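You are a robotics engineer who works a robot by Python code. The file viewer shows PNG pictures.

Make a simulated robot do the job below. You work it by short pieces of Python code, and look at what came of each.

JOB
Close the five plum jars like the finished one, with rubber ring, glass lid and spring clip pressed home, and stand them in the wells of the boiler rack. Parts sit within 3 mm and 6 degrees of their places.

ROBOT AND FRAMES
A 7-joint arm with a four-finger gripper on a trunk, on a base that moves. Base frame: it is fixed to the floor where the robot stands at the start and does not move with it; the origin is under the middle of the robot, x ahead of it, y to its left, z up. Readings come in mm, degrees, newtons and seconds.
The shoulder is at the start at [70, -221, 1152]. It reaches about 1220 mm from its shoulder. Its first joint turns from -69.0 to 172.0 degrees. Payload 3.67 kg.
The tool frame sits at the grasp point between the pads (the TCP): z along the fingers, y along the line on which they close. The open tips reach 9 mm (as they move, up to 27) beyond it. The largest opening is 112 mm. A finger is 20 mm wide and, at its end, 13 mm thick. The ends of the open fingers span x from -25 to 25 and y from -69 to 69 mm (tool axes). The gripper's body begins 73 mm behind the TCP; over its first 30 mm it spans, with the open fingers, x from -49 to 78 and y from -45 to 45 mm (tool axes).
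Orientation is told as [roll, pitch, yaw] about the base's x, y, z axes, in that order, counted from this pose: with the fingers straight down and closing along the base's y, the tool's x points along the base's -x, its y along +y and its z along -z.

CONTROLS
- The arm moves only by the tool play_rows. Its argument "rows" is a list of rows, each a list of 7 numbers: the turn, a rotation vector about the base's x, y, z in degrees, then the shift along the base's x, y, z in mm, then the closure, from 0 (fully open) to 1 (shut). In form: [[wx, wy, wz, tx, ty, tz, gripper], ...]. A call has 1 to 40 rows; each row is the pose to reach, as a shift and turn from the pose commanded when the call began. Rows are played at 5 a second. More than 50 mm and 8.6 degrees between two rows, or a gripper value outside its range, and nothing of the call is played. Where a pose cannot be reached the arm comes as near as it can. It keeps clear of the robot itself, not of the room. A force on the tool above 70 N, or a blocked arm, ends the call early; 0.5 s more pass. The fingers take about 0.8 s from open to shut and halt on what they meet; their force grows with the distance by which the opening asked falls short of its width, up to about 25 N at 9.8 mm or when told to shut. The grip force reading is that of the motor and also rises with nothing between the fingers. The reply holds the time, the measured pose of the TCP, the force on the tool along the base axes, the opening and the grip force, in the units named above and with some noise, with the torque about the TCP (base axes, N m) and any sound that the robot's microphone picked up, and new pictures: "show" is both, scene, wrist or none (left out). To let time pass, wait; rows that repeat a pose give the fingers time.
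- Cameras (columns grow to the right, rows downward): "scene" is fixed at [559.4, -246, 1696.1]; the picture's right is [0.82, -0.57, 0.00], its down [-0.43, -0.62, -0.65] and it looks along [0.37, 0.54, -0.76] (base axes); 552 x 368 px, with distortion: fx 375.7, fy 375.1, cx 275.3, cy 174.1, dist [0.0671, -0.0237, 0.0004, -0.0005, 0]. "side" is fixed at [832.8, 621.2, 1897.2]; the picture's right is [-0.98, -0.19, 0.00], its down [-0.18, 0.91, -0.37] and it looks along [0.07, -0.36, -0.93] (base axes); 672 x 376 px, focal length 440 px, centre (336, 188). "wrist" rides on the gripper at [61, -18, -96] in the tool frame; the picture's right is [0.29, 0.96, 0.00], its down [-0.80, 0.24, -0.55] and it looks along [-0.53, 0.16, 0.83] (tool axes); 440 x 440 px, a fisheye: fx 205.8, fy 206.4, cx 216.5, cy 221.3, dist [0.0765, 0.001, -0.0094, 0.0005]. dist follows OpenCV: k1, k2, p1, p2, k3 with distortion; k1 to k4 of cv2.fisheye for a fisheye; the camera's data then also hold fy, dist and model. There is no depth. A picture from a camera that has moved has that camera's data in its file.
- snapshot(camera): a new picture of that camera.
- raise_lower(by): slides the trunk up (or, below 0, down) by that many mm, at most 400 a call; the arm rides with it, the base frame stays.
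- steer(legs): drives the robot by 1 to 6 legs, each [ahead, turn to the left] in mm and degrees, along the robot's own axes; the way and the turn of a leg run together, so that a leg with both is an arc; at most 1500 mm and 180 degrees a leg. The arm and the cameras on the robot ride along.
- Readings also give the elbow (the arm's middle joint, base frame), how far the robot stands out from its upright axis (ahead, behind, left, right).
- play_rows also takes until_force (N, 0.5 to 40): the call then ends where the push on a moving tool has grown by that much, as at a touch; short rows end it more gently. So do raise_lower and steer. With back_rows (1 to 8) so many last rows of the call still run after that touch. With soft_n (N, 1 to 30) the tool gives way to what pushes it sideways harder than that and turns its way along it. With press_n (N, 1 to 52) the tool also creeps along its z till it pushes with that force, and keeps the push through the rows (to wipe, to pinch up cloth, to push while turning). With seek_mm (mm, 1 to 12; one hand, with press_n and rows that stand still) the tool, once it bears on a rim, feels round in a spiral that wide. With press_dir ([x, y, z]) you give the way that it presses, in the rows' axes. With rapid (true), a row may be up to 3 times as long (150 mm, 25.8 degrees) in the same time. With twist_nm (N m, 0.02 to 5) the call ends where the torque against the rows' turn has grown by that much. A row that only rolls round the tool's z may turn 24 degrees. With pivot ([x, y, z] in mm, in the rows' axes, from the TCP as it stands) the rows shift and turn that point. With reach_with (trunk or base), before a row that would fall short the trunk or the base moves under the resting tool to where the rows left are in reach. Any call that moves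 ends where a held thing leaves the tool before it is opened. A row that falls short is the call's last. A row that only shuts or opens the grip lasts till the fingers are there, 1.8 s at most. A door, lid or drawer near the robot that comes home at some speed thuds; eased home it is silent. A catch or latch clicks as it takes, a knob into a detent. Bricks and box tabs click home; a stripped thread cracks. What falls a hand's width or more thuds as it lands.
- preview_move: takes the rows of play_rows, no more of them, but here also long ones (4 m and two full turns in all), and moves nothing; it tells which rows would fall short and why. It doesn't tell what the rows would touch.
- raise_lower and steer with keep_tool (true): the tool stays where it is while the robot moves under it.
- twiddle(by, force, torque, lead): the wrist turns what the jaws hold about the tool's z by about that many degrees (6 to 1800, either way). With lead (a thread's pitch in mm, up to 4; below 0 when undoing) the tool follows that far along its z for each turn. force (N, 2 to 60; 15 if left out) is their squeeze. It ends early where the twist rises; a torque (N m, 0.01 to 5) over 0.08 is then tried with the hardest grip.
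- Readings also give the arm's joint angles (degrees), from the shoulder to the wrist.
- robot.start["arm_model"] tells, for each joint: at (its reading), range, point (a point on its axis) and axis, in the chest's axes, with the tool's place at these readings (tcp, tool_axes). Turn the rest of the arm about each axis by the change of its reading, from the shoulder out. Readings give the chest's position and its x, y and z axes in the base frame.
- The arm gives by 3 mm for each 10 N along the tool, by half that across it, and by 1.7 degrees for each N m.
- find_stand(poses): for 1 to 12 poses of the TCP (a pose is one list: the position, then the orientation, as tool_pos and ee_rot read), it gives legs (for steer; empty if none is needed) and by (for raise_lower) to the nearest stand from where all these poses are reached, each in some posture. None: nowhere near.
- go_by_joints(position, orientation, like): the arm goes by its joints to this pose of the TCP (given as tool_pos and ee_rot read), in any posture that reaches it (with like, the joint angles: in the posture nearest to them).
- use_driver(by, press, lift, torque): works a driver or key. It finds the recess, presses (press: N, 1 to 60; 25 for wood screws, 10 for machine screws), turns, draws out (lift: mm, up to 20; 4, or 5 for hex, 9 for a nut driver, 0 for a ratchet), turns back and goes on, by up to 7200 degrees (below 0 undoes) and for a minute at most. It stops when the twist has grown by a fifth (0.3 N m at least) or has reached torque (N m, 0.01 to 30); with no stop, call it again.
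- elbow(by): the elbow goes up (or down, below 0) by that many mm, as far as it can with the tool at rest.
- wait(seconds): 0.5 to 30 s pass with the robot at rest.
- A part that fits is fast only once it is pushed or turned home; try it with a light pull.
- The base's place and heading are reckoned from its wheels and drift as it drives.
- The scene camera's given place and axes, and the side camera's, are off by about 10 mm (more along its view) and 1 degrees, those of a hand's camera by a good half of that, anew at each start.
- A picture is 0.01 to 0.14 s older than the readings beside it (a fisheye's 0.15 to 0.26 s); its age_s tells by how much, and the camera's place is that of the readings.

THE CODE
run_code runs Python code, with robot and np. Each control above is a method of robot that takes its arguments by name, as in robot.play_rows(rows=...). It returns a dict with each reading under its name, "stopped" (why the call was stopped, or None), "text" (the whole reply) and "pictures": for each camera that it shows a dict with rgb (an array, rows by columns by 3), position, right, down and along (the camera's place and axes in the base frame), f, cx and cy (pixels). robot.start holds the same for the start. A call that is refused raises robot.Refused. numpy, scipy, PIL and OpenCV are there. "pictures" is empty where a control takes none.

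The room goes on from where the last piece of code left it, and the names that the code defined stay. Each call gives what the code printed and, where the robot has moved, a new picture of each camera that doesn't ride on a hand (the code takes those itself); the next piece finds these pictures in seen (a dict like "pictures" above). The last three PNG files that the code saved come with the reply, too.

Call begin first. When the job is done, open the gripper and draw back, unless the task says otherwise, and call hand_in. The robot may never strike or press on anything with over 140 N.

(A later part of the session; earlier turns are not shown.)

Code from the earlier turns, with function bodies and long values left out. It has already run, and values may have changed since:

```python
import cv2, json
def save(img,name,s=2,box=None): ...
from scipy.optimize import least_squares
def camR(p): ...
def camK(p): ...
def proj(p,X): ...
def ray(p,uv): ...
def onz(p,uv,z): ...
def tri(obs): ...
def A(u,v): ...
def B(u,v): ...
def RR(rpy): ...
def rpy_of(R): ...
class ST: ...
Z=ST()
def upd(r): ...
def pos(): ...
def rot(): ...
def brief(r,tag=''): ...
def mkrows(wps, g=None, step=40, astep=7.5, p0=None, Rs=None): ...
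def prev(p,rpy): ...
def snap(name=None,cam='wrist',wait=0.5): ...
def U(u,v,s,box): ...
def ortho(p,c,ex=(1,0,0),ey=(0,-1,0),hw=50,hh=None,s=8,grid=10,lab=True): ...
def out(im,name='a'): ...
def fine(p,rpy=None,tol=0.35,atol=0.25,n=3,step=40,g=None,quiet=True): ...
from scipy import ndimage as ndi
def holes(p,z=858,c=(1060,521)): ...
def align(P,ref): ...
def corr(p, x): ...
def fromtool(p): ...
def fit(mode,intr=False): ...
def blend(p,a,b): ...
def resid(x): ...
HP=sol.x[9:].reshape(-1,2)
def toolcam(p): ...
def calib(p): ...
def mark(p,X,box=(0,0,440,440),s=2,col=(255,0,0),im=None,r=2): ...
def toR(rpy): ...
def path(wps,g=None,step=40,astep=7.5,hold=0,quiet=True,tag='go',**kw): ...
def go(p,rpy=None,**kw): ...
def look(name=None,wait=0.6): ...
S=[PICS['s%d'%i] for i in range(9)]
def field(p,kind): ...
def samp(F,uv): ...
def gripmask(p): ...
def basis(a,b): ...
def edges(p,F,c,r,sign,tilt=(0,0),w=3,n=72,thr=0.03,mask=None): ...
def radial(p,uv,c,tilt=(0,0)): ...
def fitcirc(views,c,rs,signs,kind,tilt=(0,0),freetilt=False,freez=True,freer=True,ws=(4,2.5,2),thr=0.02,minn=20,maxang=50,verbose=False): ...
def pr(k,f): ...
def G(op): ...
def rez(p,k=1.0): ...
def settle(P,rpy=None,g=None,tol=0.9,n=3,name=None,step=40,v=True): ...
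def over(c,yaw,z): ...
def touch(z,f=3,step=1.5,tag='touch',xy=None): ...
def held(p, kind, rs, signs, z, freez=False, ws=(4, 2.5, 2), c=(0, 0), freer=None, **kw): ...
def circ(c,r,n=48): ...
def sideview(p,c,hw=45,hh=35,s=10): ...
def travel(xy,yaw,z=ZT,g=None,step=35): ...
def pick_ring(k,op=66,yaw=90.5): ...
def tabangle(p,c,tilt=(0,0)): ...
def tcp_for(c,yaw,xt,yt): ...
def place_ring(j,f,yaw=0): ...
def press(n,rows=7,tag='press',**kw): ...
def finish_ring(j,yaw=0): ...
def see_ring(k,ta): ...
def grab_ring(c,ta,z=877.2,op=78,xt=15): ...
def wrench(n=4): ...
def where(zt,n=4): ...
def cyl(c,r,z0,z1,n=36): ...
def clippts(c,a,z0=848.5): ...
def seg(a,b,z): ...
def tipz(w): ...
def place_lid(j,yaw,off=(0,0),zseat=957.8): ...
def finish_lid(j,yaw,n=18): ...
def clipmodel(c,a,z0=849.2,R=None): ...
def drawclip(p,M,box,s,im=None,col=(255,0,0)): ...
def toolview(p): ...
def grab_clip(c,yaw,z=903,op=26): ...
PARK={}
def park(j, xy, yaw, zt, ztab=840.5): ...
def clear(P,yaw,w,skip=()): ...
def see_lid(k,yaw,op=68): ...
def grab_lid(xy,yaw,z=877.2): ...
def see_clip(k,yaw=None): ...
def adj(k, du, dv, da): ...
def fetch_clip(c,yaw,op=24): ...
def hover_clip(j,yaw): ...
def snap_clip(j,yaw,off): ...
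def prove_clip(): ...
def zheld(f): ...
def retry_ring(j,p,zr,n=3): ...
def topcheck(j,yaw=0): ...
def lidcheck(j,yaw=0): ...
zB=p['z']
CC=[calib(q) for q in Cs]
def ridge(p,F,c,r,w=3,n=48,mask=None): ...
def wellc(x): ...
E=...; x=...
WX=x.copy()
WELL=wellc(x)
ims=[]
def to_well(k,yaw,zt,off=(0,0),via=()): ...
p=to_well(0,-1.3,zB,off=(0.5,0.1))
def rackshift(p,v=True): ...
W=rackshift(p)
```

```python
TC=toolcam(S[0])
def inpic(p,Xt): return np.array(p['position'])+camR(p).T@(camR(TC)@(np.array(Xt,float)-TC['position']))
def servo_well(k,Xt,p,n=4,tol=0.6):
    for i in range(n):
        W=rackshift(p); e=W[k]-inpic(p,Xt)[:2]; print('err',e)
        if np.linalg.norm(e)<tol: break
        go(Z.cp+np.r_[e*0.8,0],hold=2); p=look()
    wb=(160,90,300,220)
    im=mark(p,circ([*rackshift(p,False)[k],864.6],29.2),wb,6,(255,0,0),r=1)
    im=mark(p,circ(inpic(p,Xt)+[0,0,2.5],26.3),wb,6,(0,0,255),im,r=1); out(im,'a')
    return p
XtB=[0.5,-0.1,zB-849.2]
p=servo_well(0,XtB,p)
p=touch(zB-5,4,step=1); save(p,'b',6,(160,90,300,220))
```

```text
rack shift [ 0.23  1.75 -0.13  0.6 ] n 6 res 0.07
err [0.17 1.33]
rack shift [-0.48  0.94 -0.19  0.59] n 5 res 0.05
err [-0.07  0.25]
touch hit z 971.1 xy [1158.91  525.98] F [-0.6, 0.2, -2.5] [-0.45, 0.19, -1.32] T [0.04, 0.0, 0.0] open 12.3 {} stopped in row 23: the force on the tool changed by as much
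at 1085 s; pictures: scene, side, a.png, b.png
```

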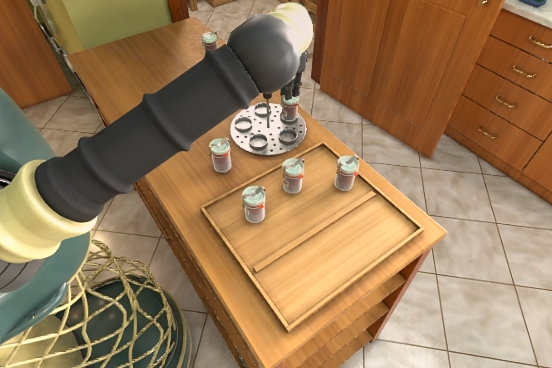

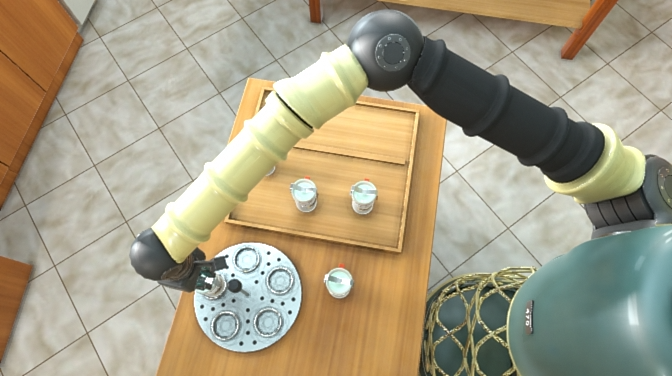

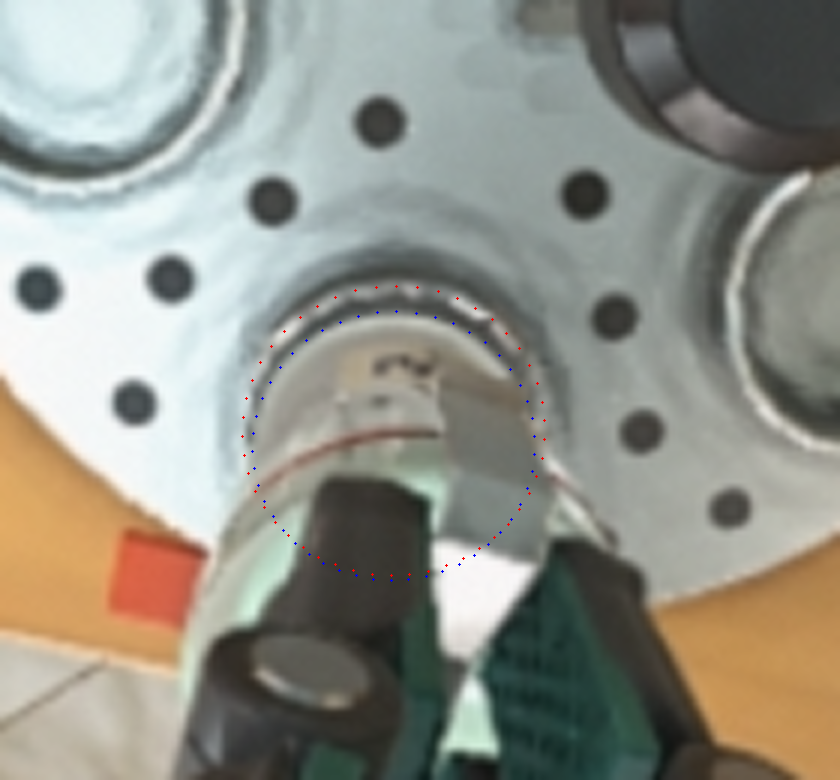

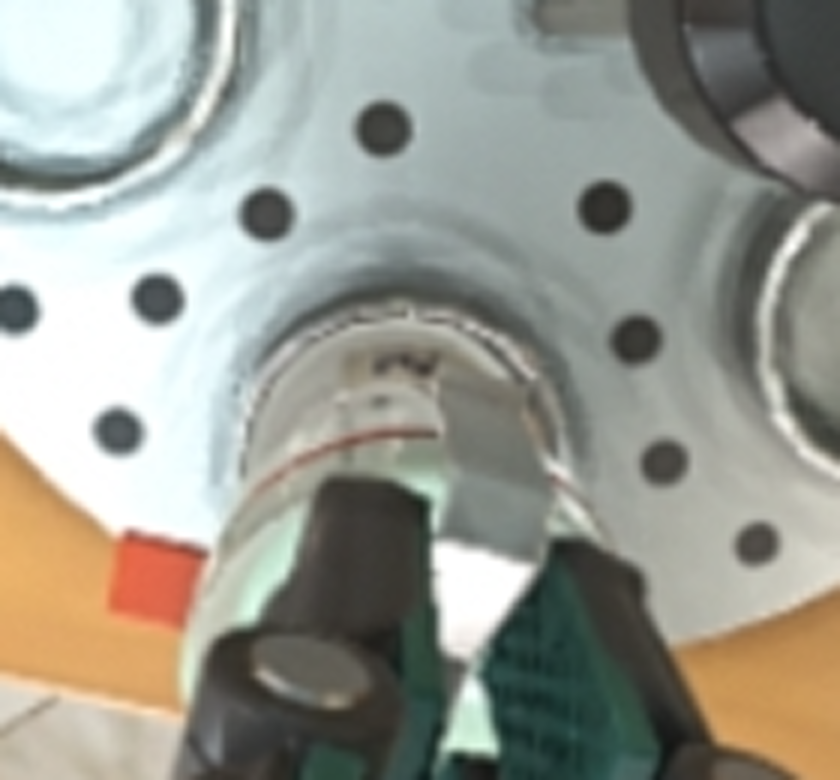

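```python
def release_in_well(k):
    p=touch(Z.cp[2]-6,6,step=0.7)
    go(Z.cp+[0,0,-0.5],hold=2,quiet=False)
    go(Z.cp,g=G(32),hold=3)
    go(Z.cp+[0,0,30],step=6); go([*Z.cp[:2],1060],step=20,hold=1)
    p=look(); rez(p); rackshift(p); return p
p=release_in_well(0); save(p,'a',4,(110,40,350,260))
```

```text
touch hit z 971.3 xy [1158.37  525.5 ] F [-0.7, 0.5, -1.5] [0.16, -0.04, -1.67] T [0.01, -0.05, 0.0] open 12.3 {} stopped in row 6: the force on the tool changed by as much a
go t 1087.5 p [1159.1, 525.0, 970.2] r [0.0, -0.2, -1.4] F [0.7, -0.2, -2.0] T [0.02, -0.01, -0.01] open 12.3 gf 24.9  {'mean force': [0.07, -0.11, -2.19], "joints allow a turn about the tool's z of": [150.0, -230.0]}
rack shift [-0.98  0.52 -0.07  0.45] n 5 res 0.03
at 1092 s; pictures: scene, side, a.png
```

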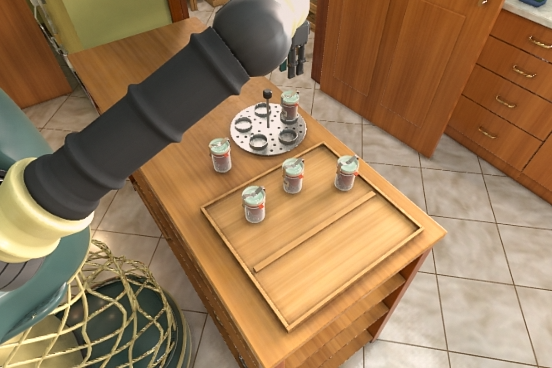

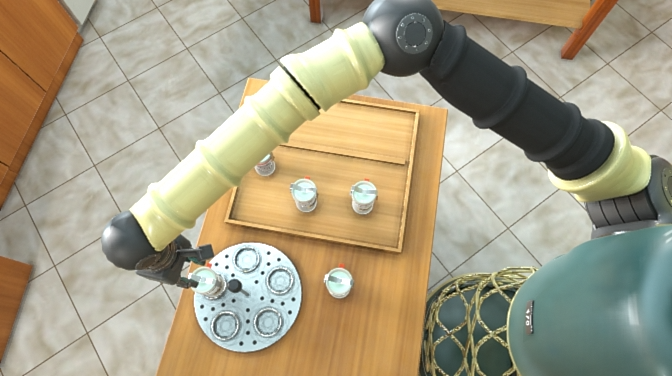

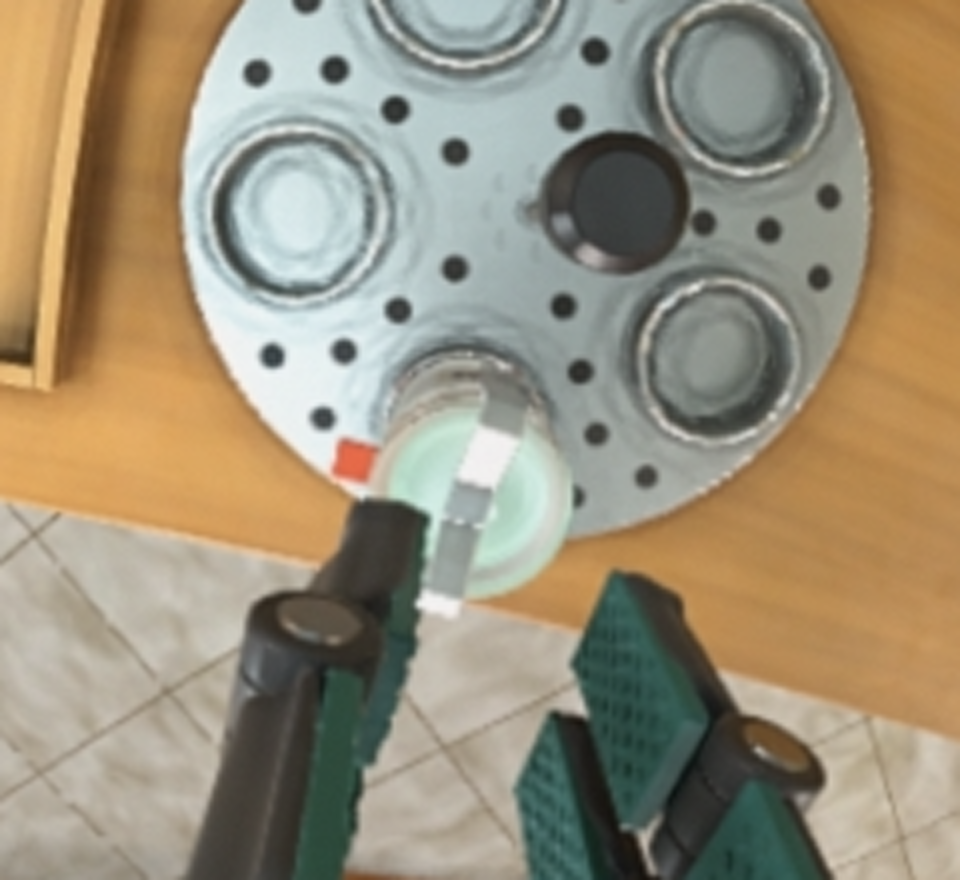

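```python
def regrab(j,ztab=849.2):
    P=PARK[j]; yaw=P['yaw']; dz=ztab-849.2; res=[]
    travel(over(P['xy'],yaw,0)[:2],yaw,z=1060,g=G(60))
    for z in (1015,1003):
        go(over(P['xy'],yaw,z+dz),[0,0,yaw],hold=1); p=look(); rez(p)
        g=fitcirc([p],[*P['xy'],940+dz],[29.3],[-1],'mint',freez=False,ws=(4,2),thr=0.01); pr('lid',g); res.append(g['c'][:2])
    c=np.mean(res,0); assert np.linalg.norm(c-P['xy'])<4
    a=np.radians(yaw); im0=ortho(p,[*c,948+dz],(np.cos(a),np.sin(a),0),(np.sin(a),-np.cos(a),0),45,45,7,grid=5); out(im0,'c')
    go([*c,1003+dz],g=G(28))
    settle([*c,988+dz],[0,0,yaw],step=8,n=3)
    p=touch(971+dz,2.5,step=1.5); assert (not p['hit']) or p['z']<972+dz
    p=settle([*c,970.3+dz],[0,0,yaw],step=2,n=3)
    go(Z.cp,g=G(17),hold=2); go(Z.cp,g=1.0,hold=4,quiet=False)
    p=look(); est=(p['tp']+p['cp']+p['e2'])/2
    o=RR([0,0,yaw]).T@np.r_[c-est[:2],0]; Xt=[o[0],0,est[2]-ztab]; print('Xt',np.array(Xt),o[1])
    go(Z.cp+[0,0,8],step=2,hold=2); F,T=wrench(2); print('hanging',F,T,Z.r['opening'])
    assert F[2]<-2.4 and 11<Z.r['opening']<14
    p=look(); rez(p)
    im=mark(toolview(p),circ([-Xt[0],0,-Xt[2]+2.5],26.3),(150,110,310,270),5,(0,0,255),r=1)
    im=drawclip(toolview(p),clipmodel([-Xt[0],0],0,-Xt[2]+66),(150,110,310,270),5,im)
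    out(im,'b')
    return Xt,yaw
Xt,yaw=regrab('C')
```

```text
lid {'c': array([1118.38,  204.19,  940.  ]), 'tilt': array([0., 0.]), 'r': array([29.28]), 'nv': 1, 'n': 68, 'res': 0.07}
lid {'c': array([1118.29,  204.1 ,  940.  ]), 'tilt': array([0., 0.]), 'r': array([29.23]), 'nv': 1, 'n': 68, 'res': 0.06}
settle [1118.34  204.14  988.  ] [[-0.8, -0.2, 1.8], [-0.2, -1.2, -0.2], [-0.1, 0.9, 0.1]] [-0.1 -0.3 -0.4]
touch NO HIT z 973.3 xy [1119.23  204.66] F [-0.4, -0.1, 0.5] [-0.19, -0.12, -0.09] T [-0.04, 0.0, 0.0] open 27.5 {'mean force': [0.12, -0.06, -0.37]} 
settle [1118.34  204.14  970.3 ] [[0.8, 0.3, 1.5], [-0.8, -0.4, 0.1]] [-0.3 -0.1 -0.1]
go t 1111.5 p [1118.8, 204.3, 970.7] r [-0.2, -0.1, -2.1] F [-0.3, -0.5, 1.5] T [0.01, -0.01, 0.0] open 12.0 gf 25.0  {'mean force': [-0.08, 0.32, 0.74], "joints allow a turn about the tool's z of": [200.0, -210.0]}
Xt [ -0.36   0.   121.41] -0.4777912468266324
hanging [ 0.18 -0.02 -3.  ] [0.   0.01 0.  ] 12.0
at 1115 s; pictures: scene, side, c.png, b.png
```

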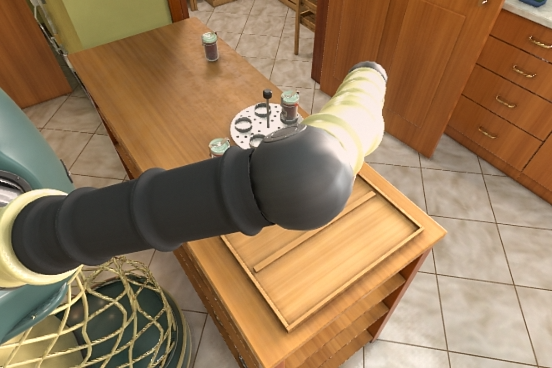

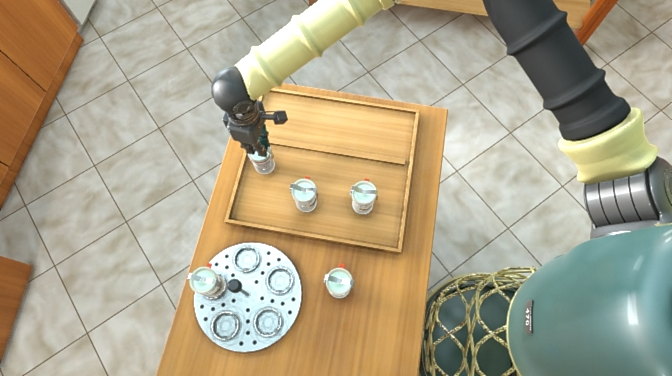

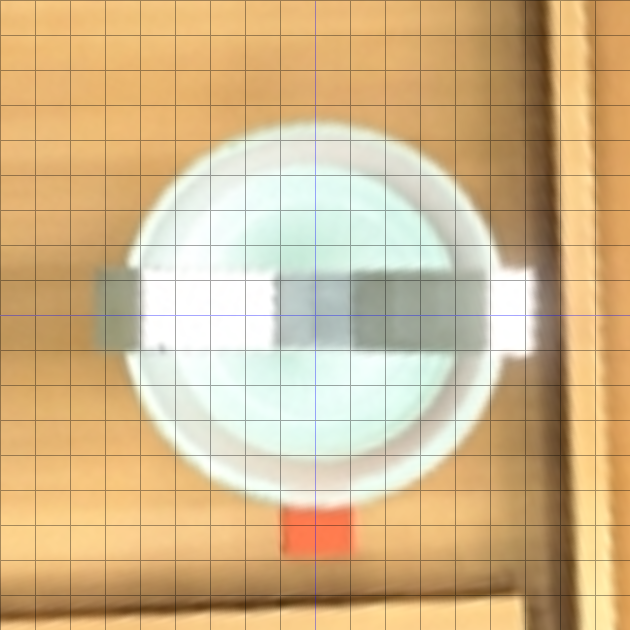

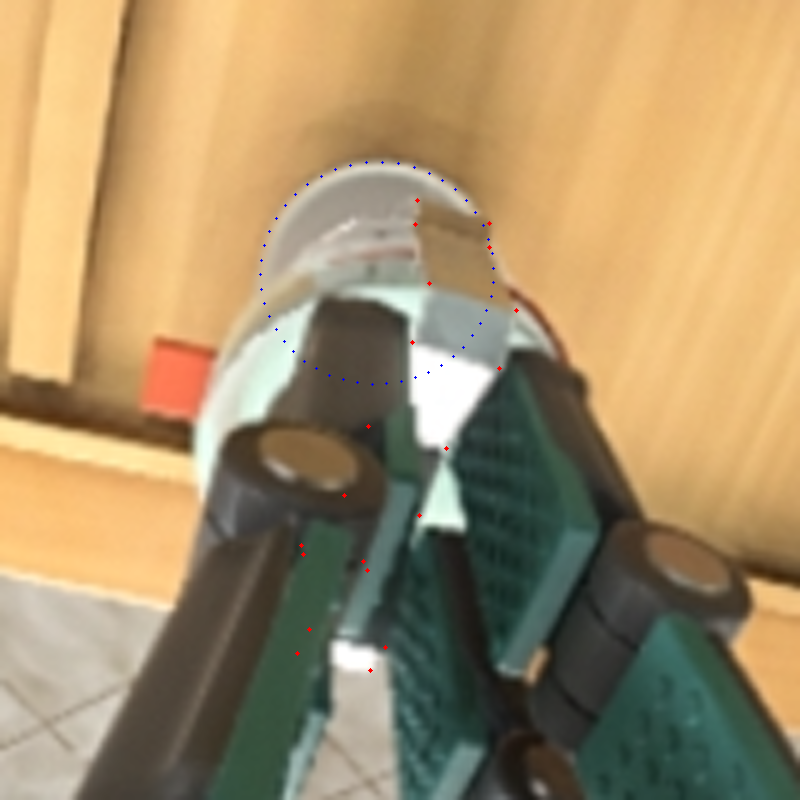

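```python
def to_well(k,yaw,Xt,zc=1092):
    xy=tcp_for(WELL[k],yaw,Xt[0],Xt[1]); zt=849.2+Xt[2]
    go([*Z.cp[:2],zc],step=15)
    go([*xy,zc],[0,0,yaw],step=22,astep=4,hold=1); rez(look())
    go([*xy,zt+35],step=15,hold=1); rez(look())
    p=settle([*xy,zt+22],[0,0,yaw],step=5,tol=1.2,n=2)
    p=servo_well(k,Xt,p)
    p=touch(zt-5,4,step=1); print('depth left',p['z']-zt)
    return p,p['hit'] and p['z']-zt<3.2
p,ok=to_well(1,-2,Xt,zc=1150)
if ok: p=release_in_well(1)
save(p,'b',4,(110,40,350,260))
```

```text
settle [1105.06  606.03  992.61] [[-0.4, -1.3, -1.3], [-1.1, -0.1, -0.3]] [-0.2  0.1 -0.2]
rack shift [-1.22  0.31  0.15  0.31] n 4 res 0.09
err [0.05 0.96]
rack shift [-0.54  0.06  0.13 -0.12] n 5 res 0.08
err [ 0.01 -0.15]
touch hit z 970.9 xy [1105.14  606.12] F [0.2, 0.4, -2.1] [-0.15, -0.01, -1.93] T [0.04, -0.02, 0.04] open 12.0 {} stopped in row 26: the force on the tool changed by as much 
depth left 0.26234132479658
touch hit z 971.1 xy [1104.96  605.81] F [-1.0, 0.9, -0.9] [-0.06, 0.38, -1.64] T [0.04, -0.01, -0.02] open 12.0 {} stopped in row 5: the force on the tool changed by as much a
go t 1139.8 p [1104.6, 605.8, 970.0] r [-0.2, 0.1, -2.2] F [-0.4, 0.5, -2.5] T [0.0, 0.0, 0.0] open 12.0 gf 25.3  {'mean force': [-0.13, -0.03, -2.62], "joints allow a turn about the tool's z of": [140.0, -240.0]}
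rack shift [-1.15 -0.43  0.08  0.19] n 5 res 0.07
at 1144 s; pictures: scene, side, a.png, b.png
```

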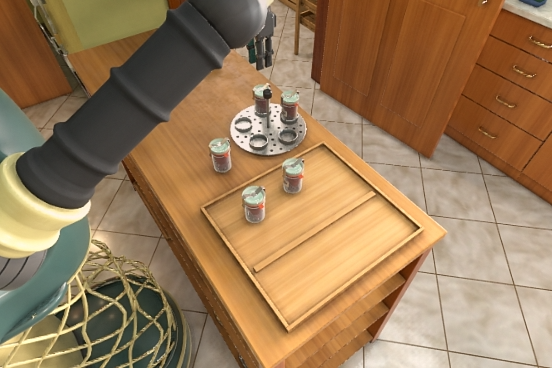

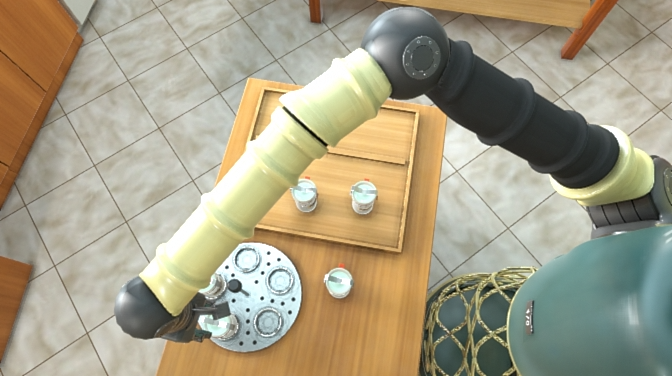

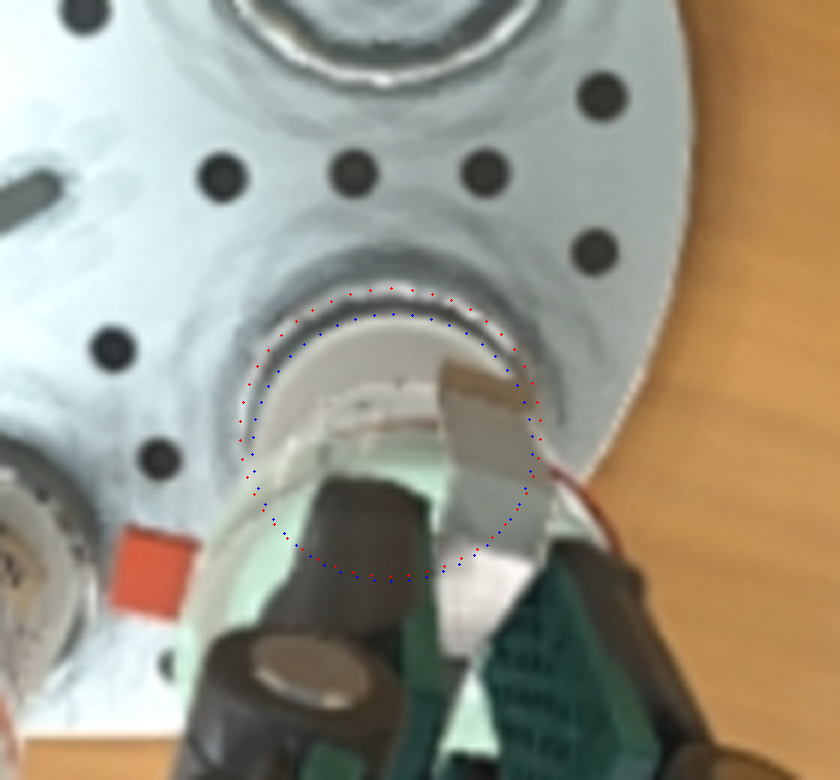

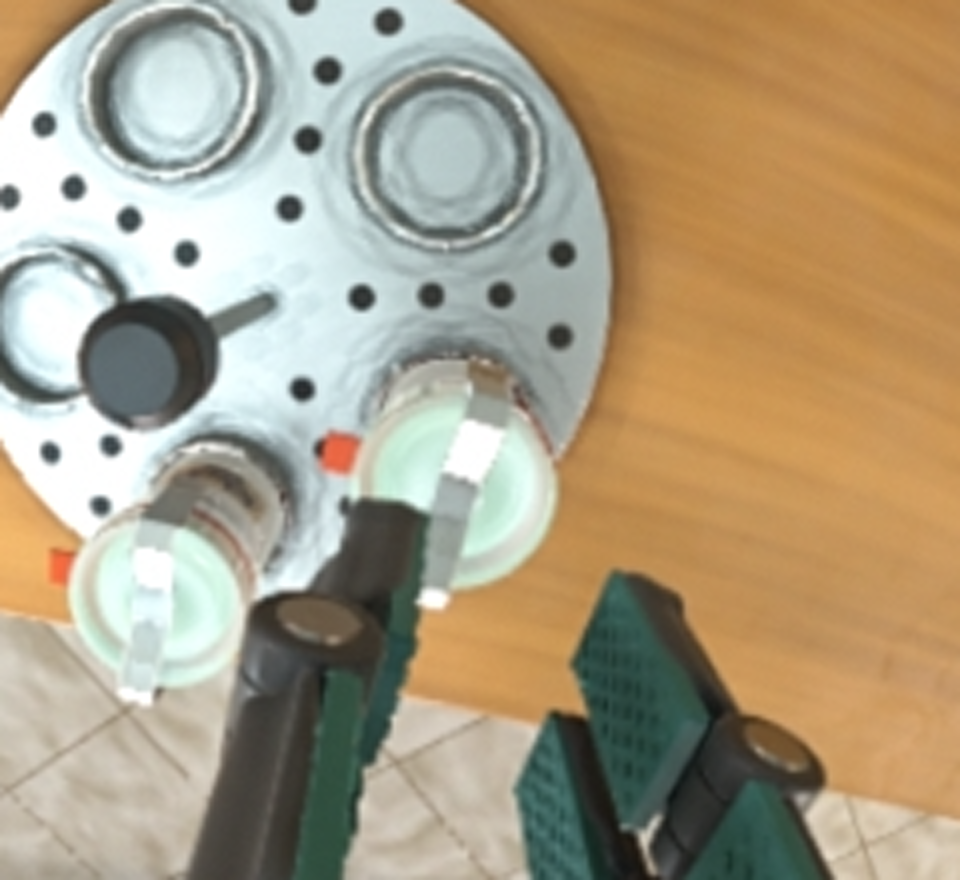

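```python
go([*Z.cp[:2],1075])
Xt,yaw=regrab('E')
p,ok=to_well(4,0,Xt,zc=1040)
if ok: p=release_in_well(4)
save(p,'b',4,(110,40,350,260))
```

```text
lid {'c': array([990.4 , 280.25, 940.  ]), 'tilt': array([0., 0.]), 'r': array([29.24]), 'nv': 1, 'n': 68, 'res': 0.09}
lid {'c': array([989.56, 281.06, 940.  ]), 'tilt': array([0., 0.]), 'r': array([29.37]), 'nv': 1, 'n': 68, 'res': 0.06}
settle [989.98 280.65 988.  ] [[0.7, -0.8, -0.2], [0.7, -0.8, -0.2], [0.7, -0.8, -0.2]] [-0.1  0.  -0.2]
touch NO HIT z 971.2 xy [992.08 281.11] F [1.3, 0.0, 0.6] [-0.16, -0.18, 0.12] T [0.02, -0.01, 0.05] open 27.5 {'mean force': [0.37, -0.44, 0.17]} 
settle [989.98 280.65 970.3 ] [[1.4, -0.3, 0.4], [0.1, 1.1, -0.5], [0.3, -0.6, -0.0]] [-0.  -0.  -0.1]
go t 1164.1 p [990.7, 281.2, 969.4] r [0.0, 0.0, -0.1] F [-0.2, 0.9, -0.3] T [0.02, -0.02, 0.01] open 11.8 gf 24.2  {'mean force': [-0.09, 0.46, 0.05], "joints allow a turn about the tool's z of": [190.0, -230.0]}
Xt [  0.67   0.   120.75] 0.06011086695571066
hanging [ 0.09 -0.09 -2.95] [-0.01 -0.03 -0.01] 11.8
settle [1099.05  449.88  991.95] [[-0.9, 0.6, -0.1]] [-0.   0.  -0.1]
rack shift [-1.2   0.71  0.06  0.2 ] n 14 res 0.07
err [-0.12  0.06]
touch hit z 970.7 xy [1098.13  450.15] F [-1.9, 0.5, -1.8] [-1.12, 0.61, -2.07] T [0.13, 0.14, 0.03] open 11.8 {} stopped in row 24: the force on the tool changed by as much 
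depth left 0.776190543400503
touch hit z 970.1 xy [1098.5   450.08] F [-2.7, 0.8, -1.9] [-1.87, 0.56, -2.56] T [0.07, 0.2, -0.03] open 11.8 {} stopped in row 6: the force on the tool changed by as much a
go t 1184.2 p [1098.3, 449.4, 970.1] r [-0.1, 0.4, 0.4] F [-1.8, 1.1, -0.7] T [0.07, 0.15, 0.01] open 11.8 gf 25.5  {'mean force': [-1.96, 0.68, 0.17], "joints allow a turn about the tool's z of": [160.0, -230.0]}
rack shift [-0.27  0.08  0.1   0.2 ] n 11 res 0.08
at 1189 s; pictures: scene, side, c.png, a.png, b.png
```

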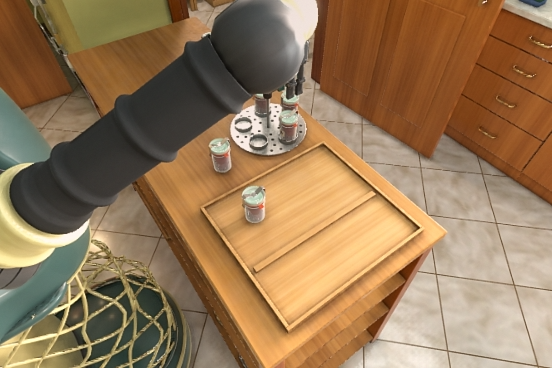

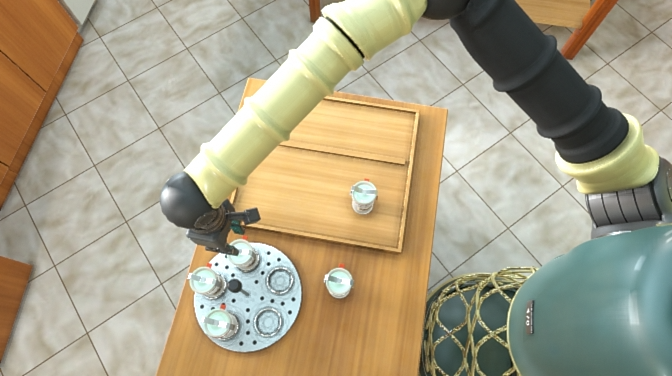

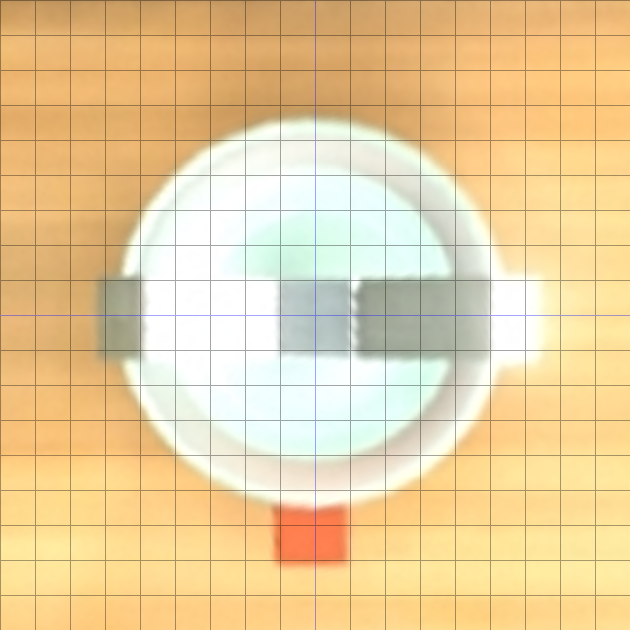

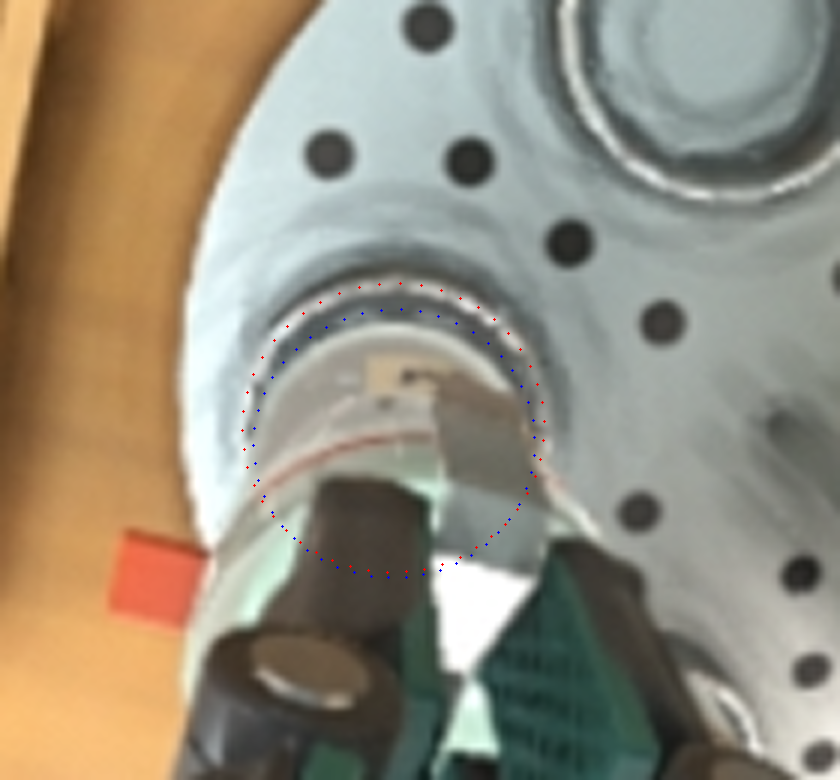

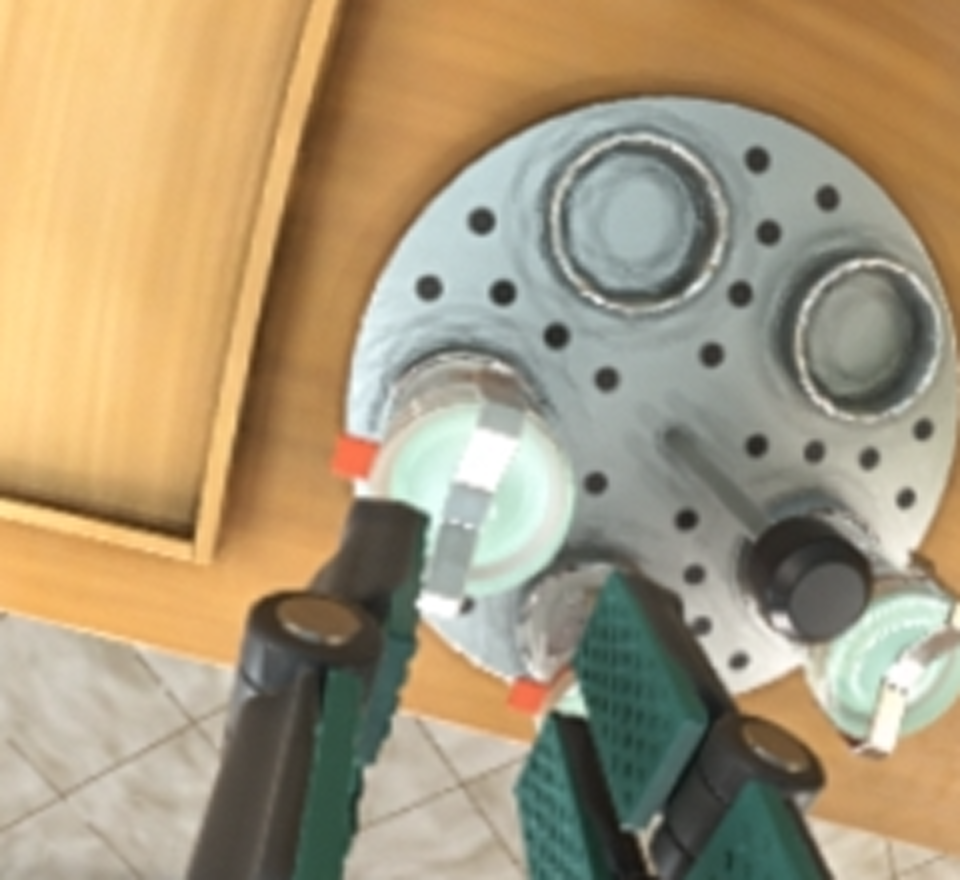

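```python
def footfit(Xt):
    p=look(); t=toolview(p); Fm=field(p,'mint'); c=np.array([-Xt[0],0,-Xt[2]+2.5])
    for w in (4,2.5):
        e=edges(t,Fm,c,26.2,-1,w=w,n=120,thr=0.015)
        X=onz(t,e,c[2]); ang=np.degrees(np.arctan2(X[:,1]-c[1],X[:,0]-c[0]))%360
        e=e[(ang>160)&(ang<255)]
        s=least_squares(lambda y:radial(t,e,np.r_[y,c[2]])-26.1,c[:2],loss='cauchy',f_scale=0.3); c[:2]=s.x
    print('foot',c[:2],len(e),np.abs(s.fun).mean().round(2))
    out(mark(t,circ(c,26.3),(150,110,310,270),5,(0,0,255),r=1),'b')
    return [-c[0],c[1],Xt[2]]
go([*Z.cp[:2],1075])
Xt,yaw=regrab('D',ztab=840.5)
Xt2=footfit(Xt); print(Xt,Xt2)
```

```text
lid {'c': array([868.94, 470.56, 931.3 ]), 'tilt': array([0., 0.]), 'r': array([29.58]), 'nv': 1, 'n': 68, 'res': 0.05}
lid {'c': array([869.53, 470.66, 931.3 ]), 'tilt': array([0., 0.]), 'r': array([29.47]), 'nv': 1, 'n': 67, 'res': 0.05}
settle [869.23 470.61 979.3 ] [[1.4, -0.2, 1.3], [-0.2, -0.1, -1.5], [-1.3, -0.1, -0.1]] [ 0.2 -0.  -0.1]
touch NO HIT z 962.1 xy [867.81 469.55] F [-0.5, 0.0, 0.2] [0.07, 0.12, -0.23] T [-0.02, -0.03, 0.02] open 27.5 {'mean force': [0.1, 0.03, -0.36]} 
settle [869.23 470.61 961.6 ] [[-0.6, 0.2, -0.6]] [ 0.1  0.  -0.1]
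go t 1205.5 p [868.4, 471.2, 959.7] r [0.2, 0.0, -0.1] F [-0.8, -0.6, -1.1] T [0.01, -0.01, 0.01] open 11.8 gf 24.6  {'mean force': [0.14, -0.27, -0.16], "joints allow a turn about the tool's z of": [150.0, -260.0]}
Xt [ -1.02   0.   119.99] -0.10682311821074109
hanging [ 0.01 -0.13 -3.04] [-0.01  0.   -0.  ] 11.8
foot [ 0.41 -1.52] 32 0.13
[np.float64(-1.0232117854553735), 0, np.float64(119.99378851318079)] [np.float64(-0.412108940333306), np.float64(-1.5247039440508765), np.float64(119.99378851318079)]
at 1210 s; pictures: scene, side, c.png, b.png
```

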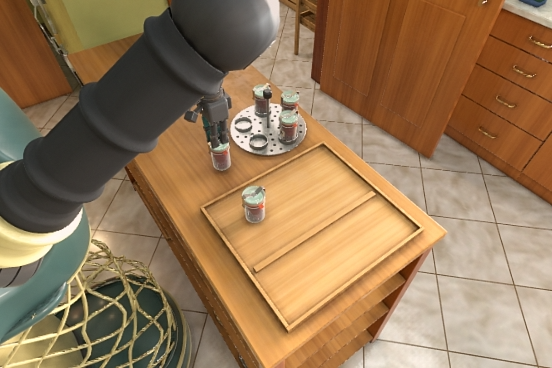

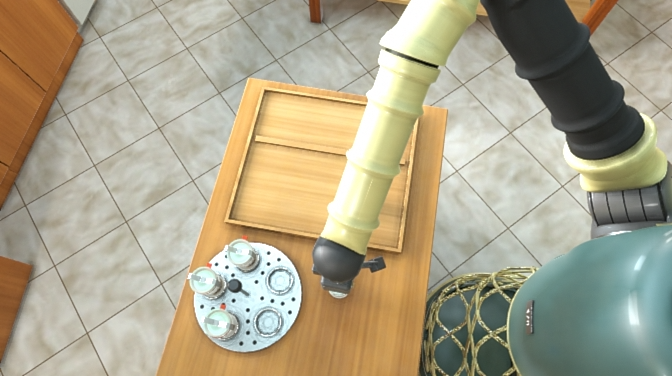

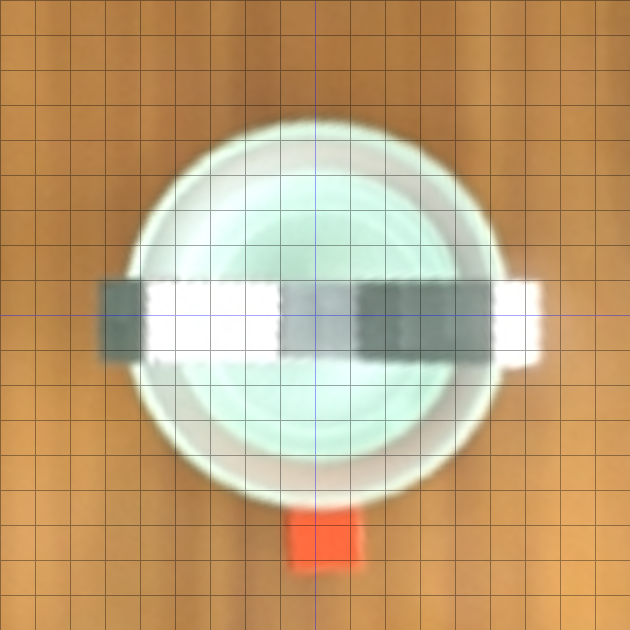

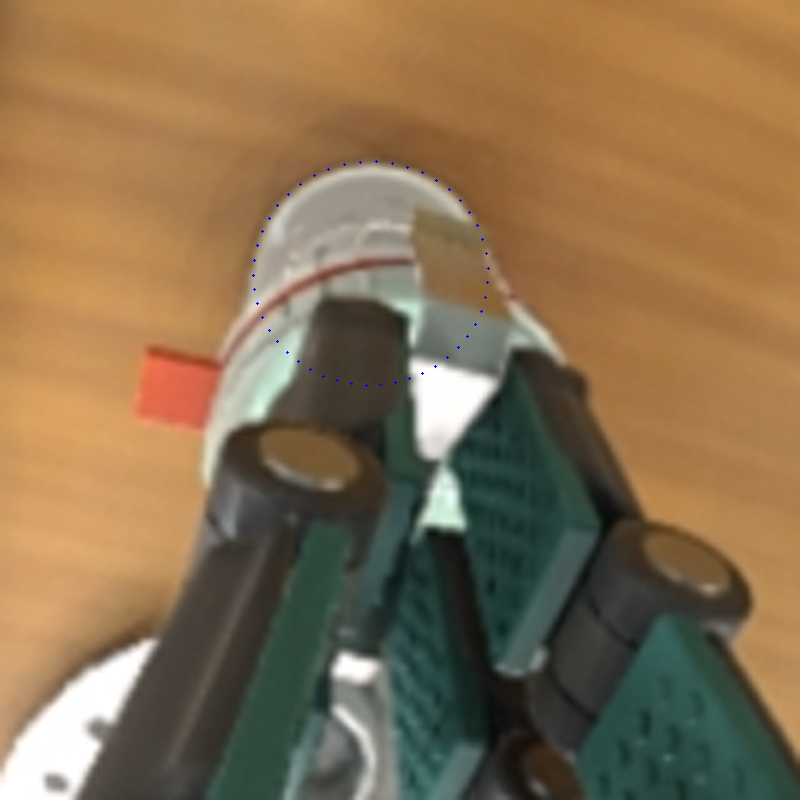

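```python
Xt=list((np.array(Xt)+Xt2)/2)
p,ok=to_well(2,0,Xt,zc=1030)
if ok:
    p=release_in_well(2); save(p,'c',4,(110,40,350,260))
```

```text
settle [1011.58  581.1   991.19] [[-0.8, 1.2, -0.7], [-0.0, 1.0, -0.5]] [ 0.1  0.3 -0. ]
rack shift [ 0.38 -0.13 -0.12  0.01] n 4 res 0.02
err [ 1.17 -1.35]
rack shift [ 0.22  0.64 -0.12 -0.29] n 3 res 0.05
err [-0.   -0.68]
rack shift [-0.21 -0.63 -0.    0.  ] n 1 res 0.0
err [-0.5  -0.24]
touch hit z 969.9 xy [1012.86  580.12] F [-1.0, 0.8, -1.9] [-1.18, 0.6, -2.17] T [0.08, 0.11, -0.01] open 11.8 {} stopped in row 25: the force on the tool changed by as much 
depth left 0.6649381298454955
touch hit z 969.9 xy [1012.67  579.84] F [-0.9, -0.7, -2.2] [-1.05, -0.28, -1.78] T [0.01, 0.08, 0.02] open 11.8 {} stopped in row 6: the force on the tool changed by as much a
go t 1230.1 p [1013.3, 580.3, 969.7] r [0.2, 0.3, -0.1] F [-1.1, 0.2, -2.2] T [0.05, 0.05, -0.01] open 11.8 gf 24.7  {'mean force': [-0.66, 0.55, -2.42], "joints allow a turn about the tool's z of": [140.0, -250.0]}
rack shift [-0.01  0.56  0.09 -0.22] n 5 res 0.11
at 1235 s; pictures: scene, side, a.png, c.png
```

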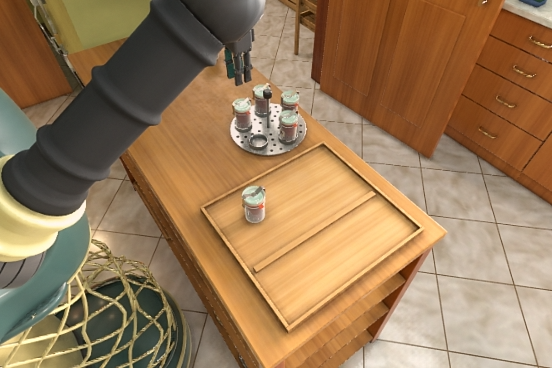

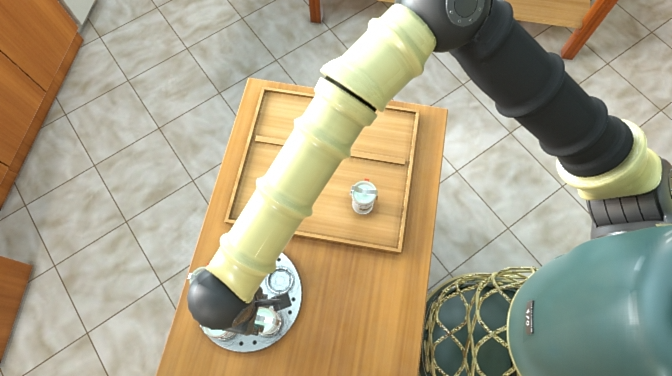

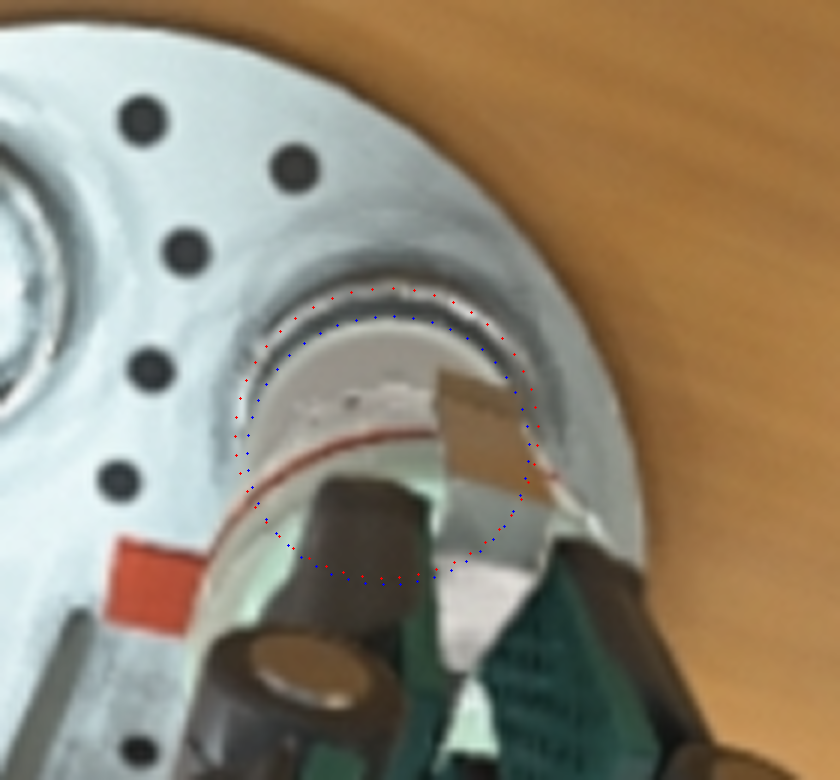

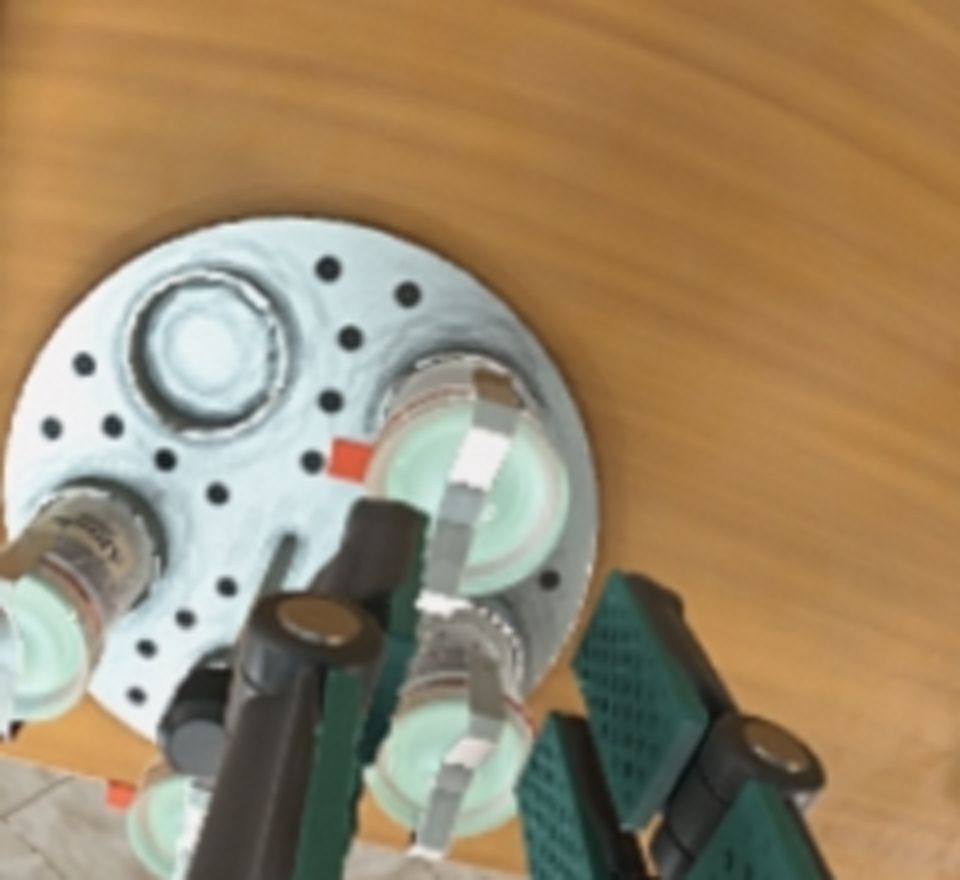

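```python
def holes(p,z=858,c=(1060,521)):
    s=3;hw=135
    im=ortho(p,[c[0],c[1],z],hw=hw,s=s,grid=0); g=im.astype(float).mean(2)
    bg=cv2.medianBlur(g.astype(np.uint8),55).astype(float); rel=1-g/np.maximum(bg,1)
    lab,n=ndi.label(rel>0.3); res=[]
    for i,sl in enumerate(ndi.find_objects(lab)):
        m=lab[sl]==i+1; a=m.sum()/s/s; h,w=m.shape
        if 25<a<110 and 0.75<h/w<1.33 and m.sum()/(h*w)>0.66:
            yy,xx=np.nonzero(m); ww=np.minimum(rel[sl][m],0.5)-0.25; x=(xx@ww/ww.sum()+sl[1].start+.5)/s-hw; y=(yy@ww/ww.sum()+sl[0].start+.5)/s-hw
            if np.hypot(x,y)<118: res.append([c[0]+x,c[1]-y,z])
    return np.array(res),im
rackshift(p)
go([*Z.cp[:2],1075])
Xt,yaw=regrab('A')
Xt2=footfit(Xt); print(Xt,Xt2)
Xt=[(Xt[0]+2*Xt2[0])/3-0.3,Xt2[1]*0.5,Xt[2]]
p,ok=to_well(3,0,Xt,zc=1030)
if ok:
    p=release_in_well(3); save(p,'c',4,(110,40,350,260))
```

```text
rack shift [-0.06  0.61  0.01 -0.16] n 15 res 0.06
lid {'c': array([850.27, 258.26, 940.  ]), 'tilt': array([0., 0.]), 'r': array([29.37]), 'nv': 1, 'n': 68, 'res': 0.07}
lid {'c': array([850.07, 259.44, 940.  ]), 'tilt': array([0., 0.]), 'r': array([29.18]), 'nv': 1, 'n': 68, 'res': 0.07}
settle [850.17 258.85 988.  ] [[-1.6, 0.4, -0.7], [0.7, -0.7, 1.1], [-0.8, -0.4, -0.2]] [-0.1 -0.1 -0.1]
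touch NO HIT z 970.9 xy [850.71 257.17] F [-0.4, 0.4, 0.1] [-0.07, -0.3, 0.02] T [0.0, -0.01, 0.0] open 27.6 {'mean force': [-0.21, -0.07, 0.47]} 
settle [850.17 258.85 970.3 ] [[0.5, -1.6, 0.6], [-0.4, -0.6, 0.6], [-0.7, 1.2, 0.5]] [0.2 0.2 0.1]
go t 1255.0 p [850.3, 259.3, 970.1] r [-0.1, -0.3, 0.2] F [-0.6, 0.7, 0.4] T [-0.04, 0.01, 0.01] open 12.3 gf 25.3  {'mean force': [0.26, -0.4, -0.03], "joints allow a turn about the tool's z of": [200.0, -240.0]}
Xt [ -0.53   0.   121.24] -0.8990575353984696
hanging [ 0.06  0.03 -3.  ] [-0.    0.   -0.01] 12.3
foot [-0.19 -1.22] 32 0.08
[np.float64(-0.5346004839233274), 0, np.float64(121.24268614085065)] [np.float64(0.18645768545076194), np.float64(-1.2163481401555851), np.float64(121.24268614085065)]
settle [1007.6   484.44  992.44] [[1.5, -0.5, 0.6], [-0.3, 0.2, -1.0]] [-0.   0.1  0.2]
rack shift [-0.25  0.13 -0.    0.21] n 5 res 0.04
err [0.23 0.04]
touch hit z 970.5 xy [1006.4   483.82] F [-0.2, -0.3, -1.4] [0.17, -0.1, -2.34] T [0.0, -0.02, 0.0] open 12.3 {} stopped in row 26: the force on the tool changed by as much 
depth left 0.05680998847867613
touch hit z 971.0 xy [1006.44  485.02] F [0.1, -0.5, -1.6] [0.08, -0.41, -1.64] T [0.03, -0.01, 0.0] open 12.3 {} stopped in row 5: the force on the tool changed by as much a
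go t 1277.6 p [1006.5, 484.9, 969.7] r [0.0, 0.0, 0.3] F [0.3, -0.7, -2.8] T [0.02, -0.04, 0.0] open 12.3 gf 24.9  {'mean force': [0.0, -0.15, -2.09], "joints allow a turn about the tool's z of": [150.0, -240.0]}
rack shift [-0.16 -0.81  0.1   0.09] n 8 res 0.05
at 1282 s; pictures: scene, side, b.png, a.png, c.png
```

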